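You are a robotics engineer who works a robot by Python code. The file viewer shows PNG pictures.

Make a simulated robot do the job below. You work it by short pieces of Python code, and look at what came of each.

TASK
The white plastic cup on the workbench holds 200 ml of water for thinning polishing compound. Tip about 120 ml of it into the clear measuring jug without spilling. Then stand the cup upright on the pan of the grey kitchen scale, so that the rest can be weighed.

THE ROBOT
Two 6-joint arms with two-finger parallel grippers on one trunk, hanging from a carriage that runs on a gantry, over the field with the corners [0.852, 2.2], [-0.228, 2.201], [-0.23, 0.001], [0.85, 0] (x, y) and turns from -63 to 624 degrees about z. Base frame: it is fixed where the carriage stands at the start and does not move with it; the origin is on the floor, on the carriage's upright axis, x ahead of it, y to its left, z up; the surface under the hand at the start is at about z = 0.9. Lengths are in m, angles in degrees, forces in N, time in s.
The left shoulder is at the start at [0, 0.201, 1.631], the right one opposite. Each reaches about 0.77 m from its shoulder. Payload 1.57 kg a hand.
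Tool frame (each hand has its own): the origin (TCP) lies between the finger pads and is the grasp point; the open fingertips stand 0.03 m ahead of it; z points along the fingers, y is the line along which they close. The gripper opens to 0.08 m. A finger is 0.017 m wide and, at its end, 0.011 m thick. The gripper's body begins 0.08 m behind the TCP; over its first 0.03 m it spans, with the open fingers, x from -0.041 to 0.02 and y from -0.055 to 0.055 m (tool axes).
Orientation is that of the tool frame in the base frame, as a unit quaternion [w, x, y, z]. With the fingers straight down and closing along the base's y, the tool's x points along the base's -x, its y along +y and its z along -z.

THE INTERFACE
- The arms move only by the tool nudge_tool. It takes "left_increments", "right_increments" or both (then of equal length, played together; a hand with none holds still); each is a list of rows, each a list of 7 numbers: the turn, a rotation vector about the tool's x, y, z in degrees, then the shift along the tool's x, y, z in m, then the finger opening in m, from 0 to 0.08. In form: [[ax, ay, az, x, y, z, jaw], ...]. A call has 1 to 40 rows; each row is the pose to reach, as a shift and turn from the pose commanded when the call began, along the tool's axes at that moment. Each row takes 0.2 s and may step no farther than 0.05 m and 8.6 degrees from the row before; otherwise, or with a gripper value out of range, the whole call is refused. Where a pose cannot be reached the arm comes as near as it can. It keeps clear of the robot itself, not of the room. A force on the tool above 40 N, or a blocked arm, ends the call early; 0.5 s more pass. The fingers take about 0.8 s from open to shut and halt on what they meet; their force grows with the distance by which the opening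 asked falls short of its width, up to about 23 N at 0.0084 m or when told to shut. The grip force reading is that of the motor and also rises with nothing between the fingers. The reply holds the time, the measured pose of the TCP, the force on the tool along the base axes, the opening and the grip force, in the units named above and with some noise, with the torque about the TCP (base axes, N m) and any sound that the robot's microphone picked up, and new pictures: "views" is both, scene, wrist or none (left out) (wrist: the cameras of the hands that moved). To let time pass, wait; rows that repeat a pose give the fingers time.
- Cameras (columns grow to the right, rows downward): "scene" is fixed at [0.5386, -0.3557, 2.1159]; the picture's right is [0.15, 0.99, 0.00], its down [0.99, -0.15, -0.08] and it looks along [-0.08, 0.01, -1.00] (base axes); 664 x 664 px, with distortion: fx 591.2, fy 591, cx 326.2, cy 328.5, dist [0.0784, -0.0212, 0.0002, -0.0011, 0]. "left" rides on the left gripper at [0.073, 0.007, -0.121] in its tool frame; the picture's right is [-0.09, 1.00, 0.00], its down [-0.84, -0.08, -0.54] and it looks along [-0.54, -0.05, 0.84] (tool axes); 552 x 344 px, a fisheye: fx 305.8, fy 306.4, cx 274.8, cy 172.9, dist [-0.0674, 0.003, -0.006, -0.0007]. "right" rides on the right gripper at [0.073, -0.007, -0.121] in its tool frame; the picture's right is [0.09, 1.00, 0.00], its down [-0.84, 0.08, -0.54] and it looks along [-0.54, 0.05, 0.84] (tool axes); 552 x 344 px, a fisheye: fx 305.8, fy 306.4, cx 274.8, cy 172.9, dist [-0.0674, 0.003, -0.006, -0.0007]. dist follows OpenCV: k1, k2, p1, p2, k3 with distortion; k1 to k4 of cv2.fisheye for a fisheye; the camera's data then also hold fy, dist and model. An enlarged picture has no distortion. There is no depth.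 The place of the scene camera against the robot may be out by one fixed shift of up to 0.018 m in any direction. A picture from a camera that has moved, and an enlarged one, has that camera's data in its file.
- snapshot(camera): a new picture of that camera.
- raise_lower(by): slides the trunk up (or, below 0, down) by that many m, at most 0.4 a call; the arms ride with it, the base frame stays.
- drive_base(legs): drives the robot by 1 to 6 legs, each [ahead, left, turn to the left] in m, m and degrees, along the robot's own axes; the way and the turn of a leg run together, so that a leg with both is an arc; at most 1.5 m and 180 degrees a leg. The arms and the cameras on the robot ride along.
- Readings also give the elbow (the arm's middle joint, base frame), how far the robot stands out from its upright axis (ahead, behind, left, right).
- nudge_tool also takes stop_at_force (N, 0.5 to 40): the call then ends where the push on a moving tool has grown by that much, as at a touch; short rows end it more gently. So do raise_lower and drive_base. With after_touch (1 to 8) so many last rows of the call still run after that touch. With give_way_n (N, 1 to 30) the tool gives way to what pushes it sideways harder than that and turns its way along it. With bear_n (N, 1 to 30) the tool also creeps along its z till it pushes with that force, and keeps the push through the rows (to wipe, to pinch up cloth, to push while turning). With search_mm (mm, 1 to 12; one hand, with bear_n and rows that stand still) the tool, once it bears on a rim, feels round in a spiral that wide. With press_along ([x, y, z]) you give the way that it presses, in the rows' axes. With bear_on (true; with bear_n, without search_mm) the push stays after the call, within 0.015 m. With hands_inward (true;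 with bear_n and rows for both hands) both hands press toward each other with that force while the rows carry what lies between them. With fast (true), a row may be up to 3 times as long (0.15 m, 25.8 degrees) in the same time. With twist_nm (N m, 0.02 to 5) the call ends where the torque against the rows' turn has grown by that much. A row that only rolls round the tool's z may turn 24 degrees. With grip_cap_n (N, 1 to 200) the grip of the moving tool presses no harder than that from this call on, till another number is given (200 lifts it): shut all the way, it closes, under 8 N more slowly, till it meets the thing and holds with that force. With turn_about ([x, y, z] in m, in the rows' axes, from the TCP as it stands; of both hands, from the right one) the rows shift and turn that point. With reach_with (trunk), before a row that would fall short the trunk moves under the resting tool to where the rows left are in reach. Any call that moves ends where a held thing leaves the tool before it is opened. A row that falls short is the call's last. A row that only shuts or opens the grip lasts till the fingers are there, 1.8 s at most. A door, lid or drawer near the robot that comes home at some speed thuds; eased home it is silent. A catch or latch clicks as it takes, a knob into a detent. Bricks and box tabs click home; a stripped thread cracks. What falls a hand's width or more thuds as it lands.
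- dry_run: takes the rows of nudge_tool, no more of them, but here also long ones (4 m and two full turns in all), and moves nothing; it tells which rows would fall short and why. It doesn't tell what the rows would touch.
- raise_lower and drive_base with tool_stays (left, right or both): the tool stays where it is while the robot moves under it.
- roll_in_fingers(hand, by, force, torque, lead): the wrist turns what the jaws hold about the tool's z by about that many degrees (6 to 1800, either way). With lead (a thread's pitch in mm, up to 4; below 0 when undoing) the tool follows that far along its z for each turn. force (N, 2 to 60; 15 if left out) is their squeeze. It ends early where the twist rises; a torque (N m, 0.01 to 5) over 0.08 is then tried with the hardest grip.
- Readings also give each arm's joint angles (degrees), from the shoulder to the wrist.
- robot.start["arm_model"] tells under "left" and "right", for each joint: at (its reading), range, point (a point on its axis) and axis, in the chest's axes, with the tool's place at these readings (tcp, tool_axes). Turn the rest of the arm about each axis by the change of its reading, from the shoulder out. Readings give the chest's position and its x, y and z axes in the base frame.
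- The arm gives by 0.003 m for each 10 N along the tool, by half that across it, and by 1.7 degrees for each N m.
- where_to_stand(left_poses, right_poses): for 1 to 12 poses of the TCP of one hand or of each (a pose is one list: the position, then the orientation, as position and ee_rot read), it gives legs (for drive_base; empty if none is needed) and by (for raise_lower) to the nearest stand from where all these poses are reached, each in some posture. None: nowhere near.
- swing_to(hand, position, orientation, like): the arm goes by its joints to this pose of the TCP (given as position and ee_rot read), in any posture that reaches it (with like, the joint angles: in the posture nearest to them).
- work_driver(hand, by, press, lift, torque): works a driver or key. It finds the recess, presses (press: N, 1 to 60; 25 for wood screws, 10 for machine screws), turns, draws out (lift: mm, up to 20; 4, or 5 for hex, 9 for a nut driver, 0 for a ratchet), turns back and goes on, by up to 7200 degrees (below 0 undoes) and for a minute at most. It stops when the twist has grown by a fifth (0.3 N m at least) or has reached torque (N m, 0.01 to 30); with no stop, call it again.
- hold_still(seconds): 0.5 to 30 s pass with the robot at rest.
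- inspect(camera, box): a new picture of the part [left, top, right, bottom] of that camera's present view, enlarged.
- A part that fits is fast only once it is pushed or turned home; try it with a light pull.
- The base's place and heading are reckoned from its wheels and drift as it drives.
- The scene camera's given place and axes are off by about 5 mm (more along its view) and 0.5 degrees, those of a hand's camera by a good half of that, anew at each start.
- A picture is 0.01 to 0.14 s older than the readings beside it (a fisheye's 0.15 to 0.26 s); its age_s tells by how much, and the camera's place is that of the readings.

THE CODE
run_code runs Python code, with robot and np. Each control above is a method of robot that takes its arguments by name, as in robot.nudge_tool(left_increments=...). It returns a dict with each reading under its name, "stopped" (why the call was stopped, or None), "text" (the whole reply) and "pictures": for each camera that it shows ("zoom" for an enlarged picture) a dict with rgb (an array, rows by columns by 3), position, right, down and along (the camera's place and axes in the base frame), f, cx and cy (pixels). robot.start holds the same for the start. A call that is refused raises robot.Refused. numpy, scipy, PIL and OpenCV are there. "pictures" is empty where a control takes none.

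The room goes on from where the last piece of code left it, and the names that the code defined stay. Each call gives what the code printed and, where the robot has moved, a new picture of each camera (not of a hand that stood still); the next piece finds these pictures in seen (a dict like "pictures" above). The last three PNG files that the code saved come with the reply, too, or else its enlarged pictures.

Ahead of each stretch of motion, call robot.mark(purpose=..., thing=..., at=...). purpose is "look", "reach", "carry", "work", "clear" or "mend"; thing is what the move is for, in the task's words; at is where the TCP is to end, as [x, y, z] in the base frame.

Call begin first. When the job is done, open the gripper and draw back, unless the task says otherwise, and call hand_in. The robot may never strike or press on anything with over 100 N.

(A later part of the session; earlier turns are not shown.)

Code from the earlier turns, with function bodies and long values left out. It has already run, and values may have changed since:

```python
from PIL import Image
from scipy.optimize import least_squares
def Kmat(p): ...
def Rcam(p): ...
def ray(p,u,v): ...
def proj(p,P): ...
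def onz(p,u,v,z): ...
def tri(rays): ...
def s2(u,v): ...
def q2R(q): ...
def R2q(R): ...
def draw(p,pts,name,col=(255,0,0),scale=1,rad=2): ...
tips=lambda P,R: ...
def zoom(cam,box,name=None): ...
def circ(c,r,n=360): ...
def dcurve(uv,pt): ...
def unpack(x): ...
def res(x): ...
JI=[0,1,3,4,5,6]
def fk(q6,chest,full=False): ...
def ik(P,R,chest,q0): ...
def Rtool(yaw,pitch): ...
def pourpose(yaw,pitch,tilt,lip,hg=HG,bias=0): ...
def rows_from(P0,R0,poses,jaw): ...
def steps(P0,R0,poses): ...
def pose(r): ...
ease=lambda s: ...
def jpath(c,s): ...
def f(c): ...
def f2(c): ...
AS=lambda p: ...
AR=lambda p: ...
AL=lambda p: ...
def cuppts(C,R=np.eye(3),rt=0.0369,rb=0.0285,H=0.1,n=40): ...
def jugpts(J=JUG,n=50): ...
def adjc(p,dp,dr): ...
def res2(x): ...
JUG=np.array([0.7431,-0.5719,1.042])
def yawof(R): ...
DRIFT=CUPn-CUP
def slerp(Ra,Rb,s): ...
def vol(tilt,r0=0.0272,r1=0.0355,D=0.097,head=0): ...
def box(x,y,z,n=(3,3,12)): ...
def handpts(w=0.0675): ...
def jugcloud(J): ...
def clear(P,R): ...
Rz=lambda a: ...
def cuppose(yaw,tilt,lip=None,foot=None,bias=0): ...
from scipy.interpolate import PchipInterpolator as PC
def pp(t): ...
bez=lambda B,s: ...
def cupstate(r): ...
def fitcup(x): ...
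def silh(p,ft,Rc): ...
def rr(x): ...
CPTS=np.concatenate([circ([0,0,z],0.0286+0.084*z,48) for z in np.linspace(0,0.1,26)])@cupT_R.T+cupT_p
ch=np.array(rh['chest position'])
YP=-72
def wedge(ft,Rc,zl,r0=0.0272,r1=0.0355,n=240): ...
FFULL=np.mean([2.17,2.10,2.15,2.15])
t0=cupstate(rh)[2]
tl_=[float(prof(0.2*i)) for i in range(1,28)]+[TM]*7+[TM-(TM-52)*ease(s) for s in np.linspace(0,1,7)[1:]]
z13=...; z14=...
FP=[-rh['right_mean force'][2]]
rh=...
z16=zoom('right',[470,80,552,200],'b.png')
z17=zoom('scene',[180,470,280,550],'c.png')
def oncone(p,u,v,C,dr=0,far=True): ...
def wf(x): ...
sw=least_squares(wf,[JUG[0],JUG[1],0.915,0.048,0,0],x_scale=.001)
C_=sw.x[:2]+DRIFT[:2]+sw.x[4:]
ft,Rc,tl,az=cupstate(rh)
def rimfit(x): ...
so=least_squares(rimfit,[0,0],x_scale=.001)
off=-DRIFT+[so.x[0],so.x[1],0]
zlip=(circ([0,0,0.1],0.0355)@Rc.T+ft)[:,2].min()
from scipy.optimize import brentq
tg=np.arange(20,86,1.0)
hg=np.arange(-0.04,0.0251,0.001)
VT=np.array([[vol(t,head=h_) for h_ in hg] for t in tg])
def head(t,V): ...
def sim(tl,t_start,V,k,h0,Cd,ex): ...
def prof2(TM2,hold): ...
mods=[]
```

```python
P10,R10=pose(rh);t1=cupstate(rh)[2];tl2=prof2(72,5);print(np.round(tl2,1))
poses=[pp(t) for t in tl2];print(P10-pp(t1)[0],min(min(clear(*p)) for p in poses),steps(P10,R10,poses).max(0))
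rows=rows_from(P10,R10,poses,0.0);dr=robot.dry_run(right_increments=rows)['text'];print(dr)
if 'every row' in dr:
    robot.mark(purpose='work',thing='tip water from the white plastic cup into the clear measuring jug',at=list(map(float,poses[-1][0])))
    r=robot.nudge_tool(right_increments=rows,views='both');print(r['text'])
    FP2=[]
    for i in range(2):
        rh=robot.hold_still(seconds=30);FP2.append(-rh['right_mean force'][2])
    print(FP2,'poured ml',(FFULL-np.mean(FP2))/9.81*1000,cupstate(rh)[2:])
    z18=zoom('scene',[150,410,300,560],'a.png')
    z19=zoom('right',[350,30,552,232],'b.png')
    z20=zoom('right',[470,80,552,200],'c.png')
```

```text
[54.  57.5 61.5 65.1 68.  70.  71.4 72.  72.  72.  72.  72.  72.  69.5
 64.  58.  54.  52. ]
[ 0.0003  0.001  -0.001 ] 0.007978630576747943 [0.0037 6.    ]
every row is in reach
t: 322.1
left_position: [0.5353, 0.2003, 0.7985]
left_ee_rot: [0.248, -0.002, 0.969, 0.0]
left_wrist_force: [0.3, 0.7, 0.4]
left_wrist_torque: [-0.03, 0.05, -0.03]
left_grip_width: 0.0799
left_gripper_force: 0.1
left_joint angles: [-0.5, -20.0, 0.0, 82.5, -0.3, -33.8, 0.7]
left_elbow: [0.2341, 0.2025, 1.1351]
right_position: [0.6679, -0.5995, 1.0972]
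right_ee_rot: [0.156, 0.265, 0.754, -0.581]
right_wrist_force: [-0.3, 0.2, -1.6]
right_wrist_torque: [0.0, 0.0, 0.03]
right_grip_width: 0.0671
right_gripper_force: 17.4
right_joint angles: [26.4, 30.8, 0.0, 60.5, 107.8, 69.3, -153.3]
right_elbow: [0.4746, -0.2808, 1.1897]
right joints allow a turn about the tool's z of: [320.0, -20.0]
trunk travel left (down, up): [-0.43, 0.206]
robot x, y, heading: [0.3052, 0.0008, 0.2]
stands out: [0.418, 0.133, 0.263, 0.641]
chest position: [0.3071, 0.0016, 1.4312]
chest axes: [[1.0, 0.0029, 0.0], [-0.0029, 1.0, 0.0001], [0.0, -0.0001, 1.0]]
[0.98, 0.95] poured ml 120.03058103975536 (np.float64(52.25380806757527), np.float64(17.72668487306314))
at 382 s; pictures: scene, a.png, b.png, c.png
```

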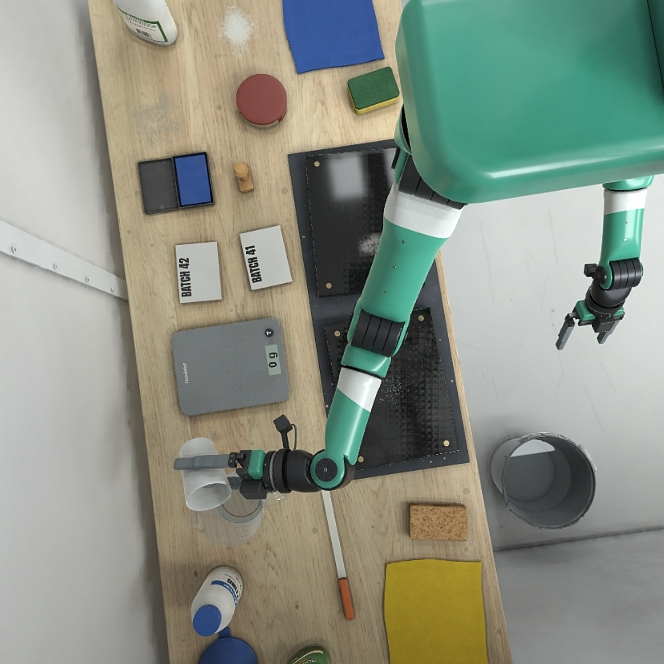

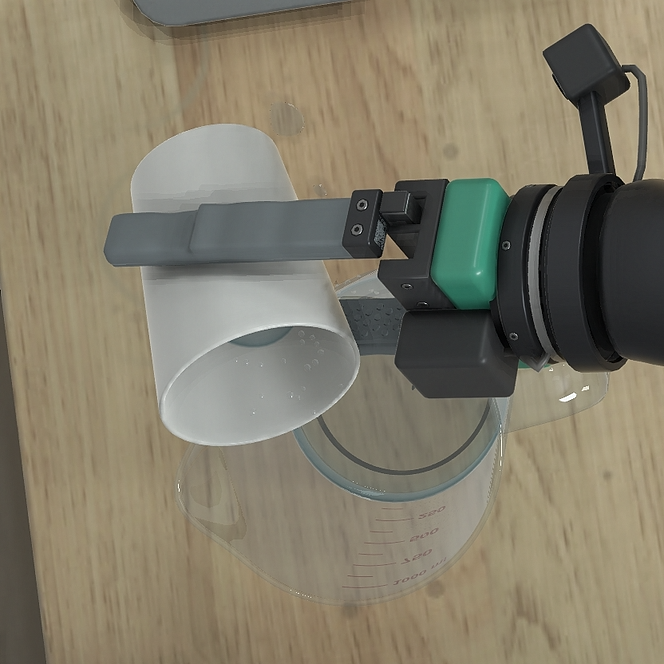

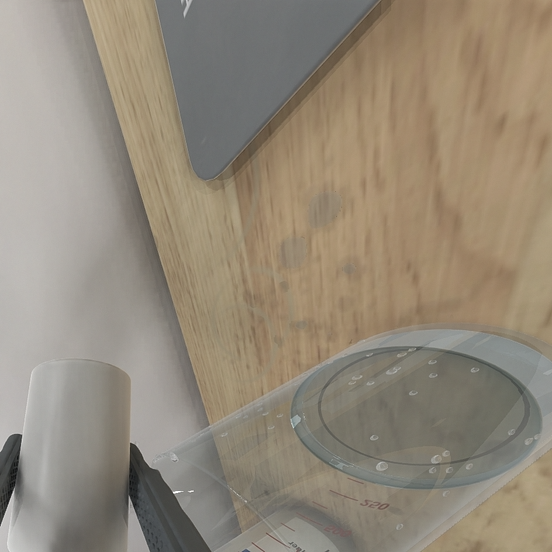

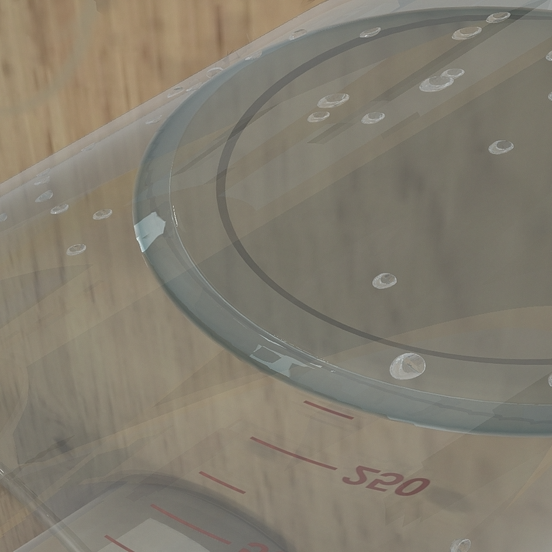

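```python
P11,R11=pose(rh);f11,_,t2,_=cupstate(rh);print(f11,t2)
FS=np.array([0.490,-0.568,0.921]);YS=-86
B=[f11,f11+[-0.05,-0.012,-0.012],FS+[0.005,0,0.10],FS]
N=20;poses=[];q=np.array(rh['right_joint angles'])[JI];mc=1
for s in np.linspace(0,1,N+1)[1:]:
    e=ease(s);t=t2*(1-ease(np.clip(s/0.65,0,1)));yaw=YP+(YS-YP)*ease(np.clip((s-0.15)/0.7,0,1))
    P,R=cuppose(yaw,t,foot=bez(B,e));poses.append((P,R));q,er=ik(P,R,ch,q);mc=min(mc,*clear(P,R))
    print(P,round(t),np.round(clear(P,R),3),(CPTS@R.T+P)[:,2].min().round(3),np.round(q),round(er,1))
print(steps(P11,R11,poses).max(0))
rows=rows_from(P11,R11,poses,0.0);dr=robot.dry_run(right_increments=rows)['text'];print(dr,mc)
if mc>0.008 and 'every row' in dr:
    robot.mark(purpose='carry',thing='white plastic cup',at=list(map(float,poses[-1][0]-[0,0,0.006])))
    r=robot.nudge_tool(right_increments=rows,views='both');print(r['text']);print(cupstate(r))
    ft,Rc,_,_=cupstate(r)
    z21=zoom('scene',[150,295,305,450]);draw(AS(z21),cuppts(ft-DRIFT,Rc),'a.png',rad=1)
    zg5=zoom('right',[130,0,430,300],'b.png')
```

```text
[ 0.6273 -0.6118  1.0633] 52.25380806757527
[ 0.6663 -0.5996  1.0974] 51 [0.026 0.011] 1.041 [  27.   30.   62.  109.   69. -154.] 0.0
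[ 0.6616 -0.6007  1.0984] 49 [0.029 0.013] 1.041 [  27.   29.   66.  111.   68. -154.] 0.0
[ 0.6541 -0.6021  1.0996] 45 [0.034 0.017] 1.041 [  28.   26.   71.  114.   68. -155.] 0.0
[ 0.6439 -0.6034  1.1006] 40 [0.041 0.024] 1.04 [  30.   24.   77.  117.   67. -156.] 0.0
[ 0.6312 -0.6044  1.1009] 35 [0.05  0.032] 1.04 [  32.   21.   83.  122.   67. -155.] 0.0
[ 0.6164 -0.6046  1.1001] 29 [0.06  0.043] 1.039 [  34.   18.   88.  126.   66. -154.] 0.0
[ 0.5999 -0.6037  1.0977] 23 [0.072 0.055] 1.036 [  36.   15.   94.  130.   66. -153.] 0.0
[ 0.5824 -0.6015  1.0935] 17 [0.084 0.068] 1.033 [  38.   12.   99.  134.   64. -150.] 0.0
[ 0.5647 -0.5981  1.0873] 12 [0.097 0.081] 1.028 [  40.    8.  102.  137.   63. -148.] 0.0
[ 0.5478 -0.5938  1.079 ] 7 [0.111 0.094] 1.022 [  42.    5.  105.  139.   61. -144.] 0.0
[ 0.5324 -0.5889  1.0689] 3 [0.123 0.106] 1.013 [  44.    2.  107.  140.   58. -140.] 0.0
[ 0.5194 -0.5838  1.0571] 1 [0.134 0.118] 1.002 [  45.   -1.  107.  140.   56. -137.] 0.0
[ 0.5096 -0.5791  1.0443] 0 [0.143 0.126] 0.99 [  46.   -3.  106.  138.   54. -133.] 0.0
[ 0.5023 -0.5751  1.0308] 0 [0.149 0.133] 0.977 [  45.   -4.  104.  135.   53. -129.] 0.0
[ 0.4969 -0.5722  1.0172] 0 [0.153 0.139] 0.963 [  45.   -5.  101.  133.   51. -125.] 0.0
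[ 0.4933 -0.5702  1.0042] 0 [0.156 0.143] 0.95 [  45.   -5.   98.  130.   50. -121.] 0.0
[ 0.4911 -0.5691  0.9927] 0 [0.158 0.146] 0.938 [  45.   -5.   96.  128.   48. -118.] 0.0
[ 0.4899 -0.5687  0.9834] 0 [0.159 0.148] 0.929 [  45.   -5.   93.  127.   46. -116.] 0.0
[ 0.4895 -0.5686  0.9774] 0 [0.16  0.149] 0.923 [  45.   -5.   92.  126.   45. -115.] 0.0
[ 0.4893 -0.5686  0.9752] 0 [0.161 0.149] 0.921 [  45.   -5.   91.  125.   45. -114.] 0.0
[0.0194 6.1211]
every row is in reach 0.011005973151183977
t: 386.7
left_position: [0.5353, 0.2003, 0.7985]
left_ee_rot: [0.248, -0.002, 0.969, 0.0]
left_wrist_force: [0.2, 0.1, 0.0]
left_wrist_torque: [-0.01, -0.02, 0.02]
left_grip_width: 0.0799
left_gripper_force: 0.0
left_joint angles: [-0.5, -20.0, 0.0, 82.5, -0.3, -33.8, 0.7]
left_elbow: [0.2341, 0.2025, 1.1351]
right_position: [0.4898, -0.5689, 0.9752]
right_ee_rot: [0.382, 0.578, 0.627, -0.355]
right_wrist_force: [-0.1, -0.2, -0.6]
right_wrist_torque: [-0.01, 0.01, -0.01]
right_grip_width: 0.0671
right_gripper_force: 17.8
right_joint angles: [45.9, -5.0, 0.0, 91.1, 125.5, 44.5, -114.4]
right_elbow: [0.3131, -0.2034, 1.1259]
right joints allow a turn about the tool's z of: [280.0, -60.0]
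trunk travel left (down, up): [-0.43, 0.206]
robot x, y, heading: [0.3052, 0.0008, 0.2]
stands out: [0.297, 0.133, 0.263, 0.604]
chest position: [0.3071, 0.0015, 1.4312]
chest axes: [[1.0, 0.0029, 0.0], [-0.0029, 1.0, 0.0001], [0.0, -0.0001, 1.0]]
(array([ 0.4905, -0.5683,  0.921 ]), array([[ 0.9701,  0.2427,  0.    ],
       [-0.2427,  0.9701, -0.001 ],
       [-0.0002,  0.001 ,  1.    ]]), np.float64(0.056285089892812876), np.float64(-89.76783353820304))
at 387 s; pictures: scene, right, a.png, b.png
```

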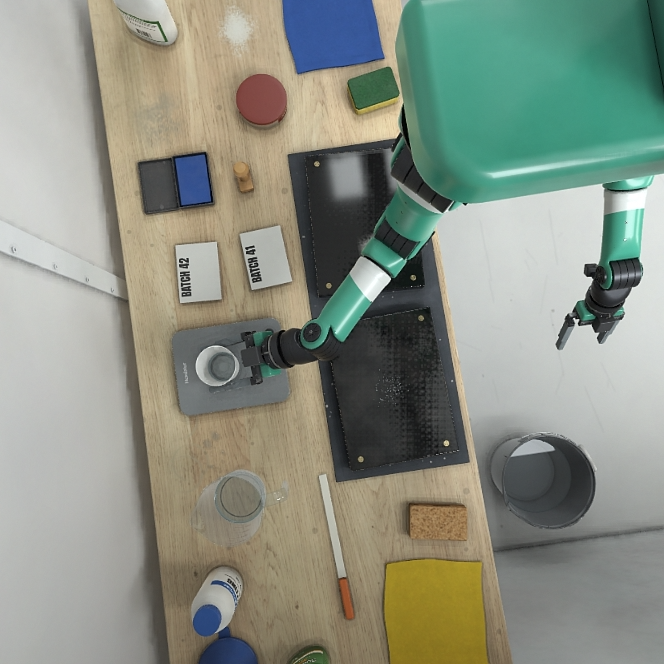

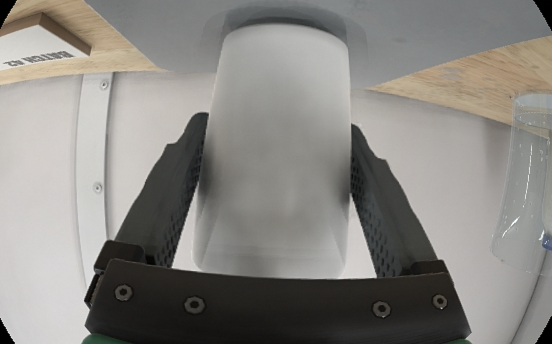

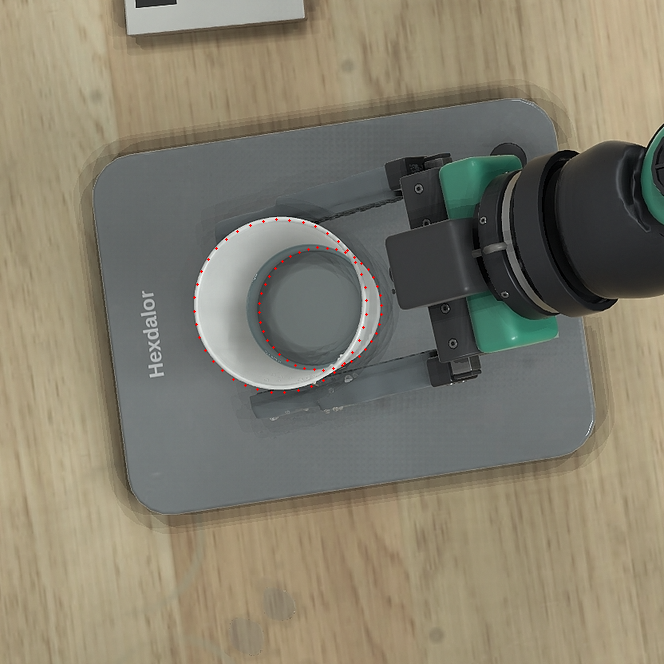

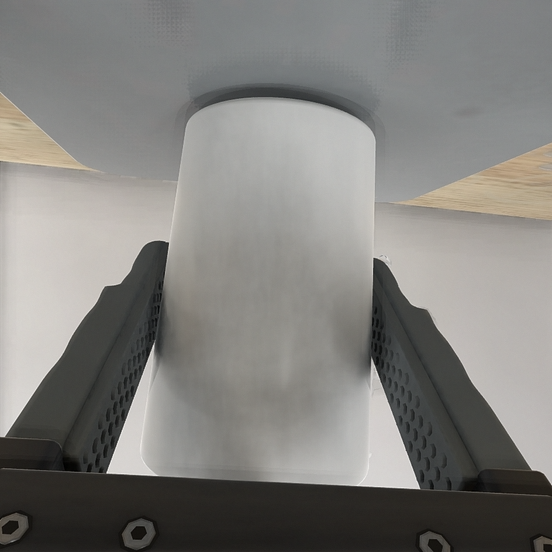

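```python
P12,R12=pose(r)
poses=[(P12-[0,0,z],R12) for z in (0.0015,0.003,0.004,0.005,0.006,0.007,0.008)]
r=robot.nudge_tool(right_increments=rows_from(P12,R12,poses,0.0),stop_at_force=2,views='both');print(r['stopped'],r['right_position'],r['right_wrist_force'])
rh=robot.hold_still(seconds=2);print(rh['right_mean force'],rh['right_position'],cupstate(rh)[0],cupstate(rh)[2])
zg6=zoom('right',[130,0,430,300],'b.png')
```

```text
stopped in row 5 (right hand): the force on the tool changed by as much as was asked; the commanded pose now lies on the row's line, as far along as the tool got [0.4888, -0.5685, 0.9718] [0.5, -0.1, 0.1]
[-0.04, -0.05, 0.09] [0.4887, -0.5684, 0.9718] [ 0.4894 -0.5677  0.9176] 0.1391572987749277
at 390 s; pictures: scene, b.png
```

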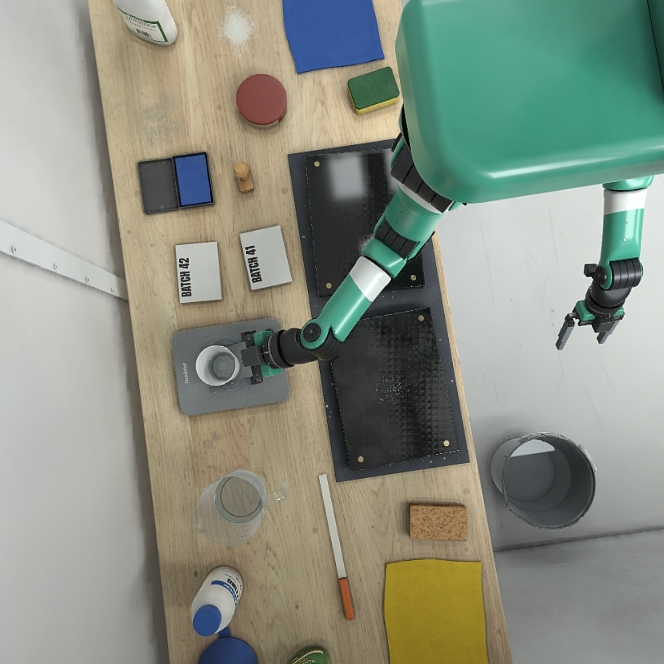

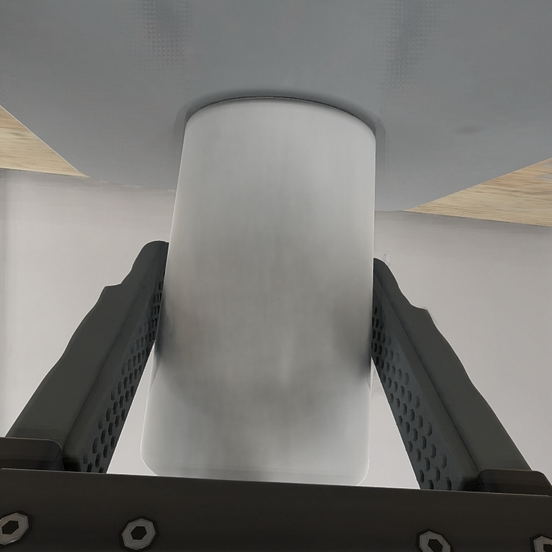

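```python
P13,R13=pose(rh);hh=R13[:,2].copy();hh[2]=0;hh/=np.linalg.norm(hh)
poses=[(P13,R13)];q=np.array(rh['right_joint angles'])[JI]
for s in np.linspace(0,1,12)[1:]:
    e=ease(s);P=P13-hh*0.16*e+[0,0,0.02*e+0.06*e*e];poses.append((P,R13));q,er=ik(P,R13,ch,q)
print(P,np.round(q),er)
rows=rows_from(P13,R13,poses,0.08);dr=robot.dry_run(right_increments=rows)['text'];print(dr)
if 'every row' in dr:
    robot.mark(purpose='clear',thing='white plastic cup',at=list(map(float,P)))
    r=robot.nudge_tool(right_increments=rows,views='both');print(r['text'])
    robot.hold_still(seconds=2)
    z22=zoom('scene',[160,300,300,440],'a.png')
    z23=zoom('scene',[170,410,320,560],'b.png')
    z24=zoom('right',[150,0,552,200],'c.png')
```

```text
[ 0.4758 -0.4089  1.0518] [   4.  -22.  124.  118.   88. -105.] 3.0736114543922284e-13
every row is in reach
t: 393.3
left_position: [0.5354, 0.2002, 0.7985]
left_ee_rot: [0.248, -0.002, 0.969, 0.0]
left_wrist_force: [-0.9, 0.1, 0.0]
left_wrist_torque: [0.05, 0.01, -0.01]
left_grip_width: 0.0799
left_gripper_force: 0.0
left_joint angles: [-0.5, -20.0, 0.0, 82.5, -0.4, -33.8, 0.7]
left_elbow: [0.2341, 0.2025, 1.1351]
right_position: [0.4782, -0.4091, 1.0523]
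right_ee_rot: [0.38, 0.582, 0.624, -0.356]
right_wrist_force: [0.2, -0.3, 0.4]
right_wrist_torque: [0.01, 0.02, 0.0]
right_grip_width: 0.0803
right_gripper_force: 0.1
right_joint angles: [4.4, -21.5, 0.0, 123.9, 118.2, 88.5, -105.0]
right_elbow: [0.2268, -0.19, 1.1377]
right joints allow a turn about the tool's z of: [270.0, -60.0]
trunk travel left (down, up): [-0.43, 0.206]
robot x, y, heading: [0.3052, 0.0008, 0.2]
stands out: [0.297, 0.136, 0.263, 0.445]
chest position: [0.3071, 0.0015, 1.4312]
chest axes: [[1.0, 0.0029, 0.0], [-0.0029, 1.0, 0.0], [0.0, 0.0, 1.0]]
at 395 s; pictures: scene, right, a.png, b.png, c.png
```

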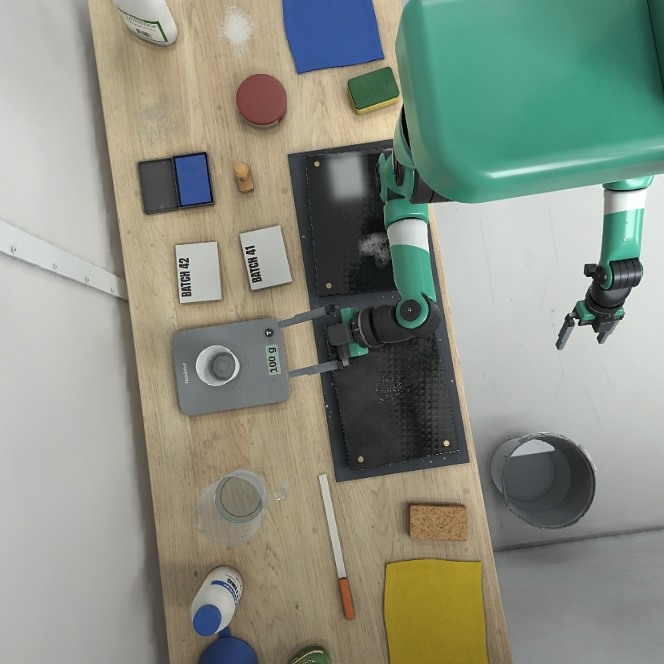

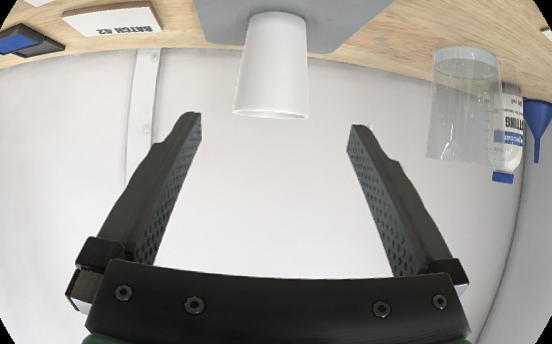

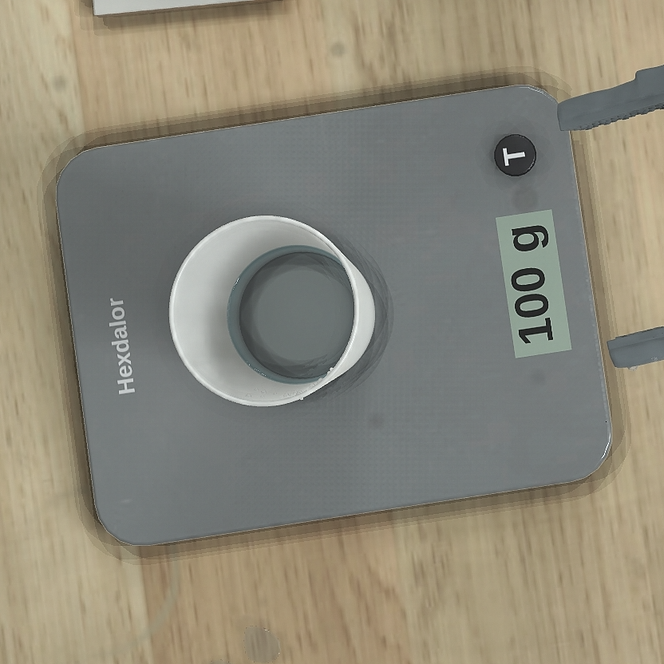

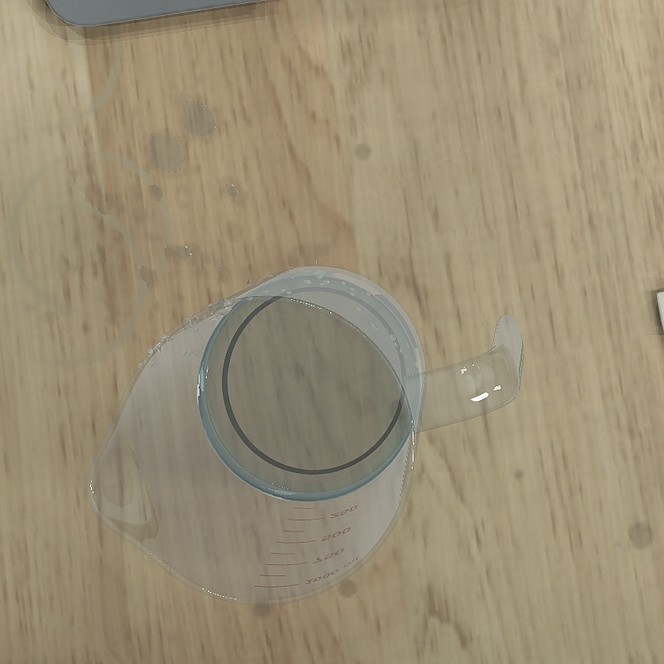

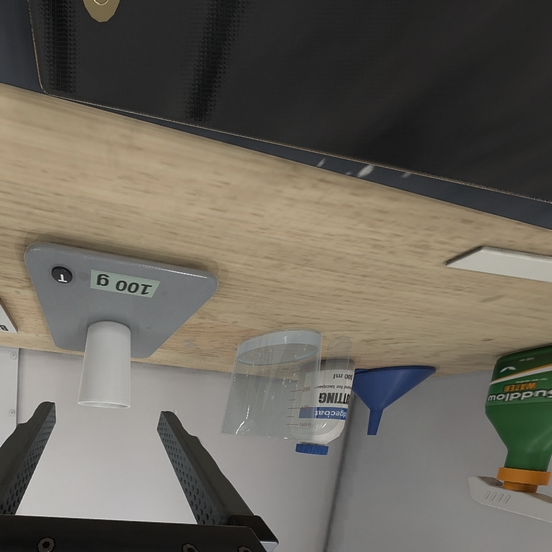

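```python
z25=zoom('right',[425,35,515,125]);Image.fromarray(z25['rgb'][::-1,::-1]).save('a.png')
```

```text
at 395 s; pictures: a.png
```

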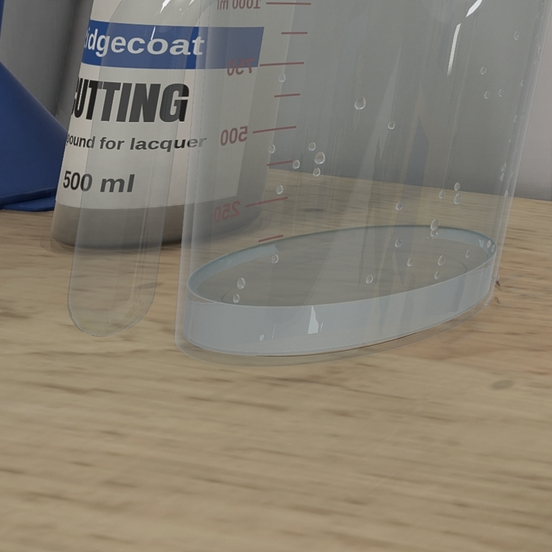

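Request:
hand_in()

```text
Handed in.
```

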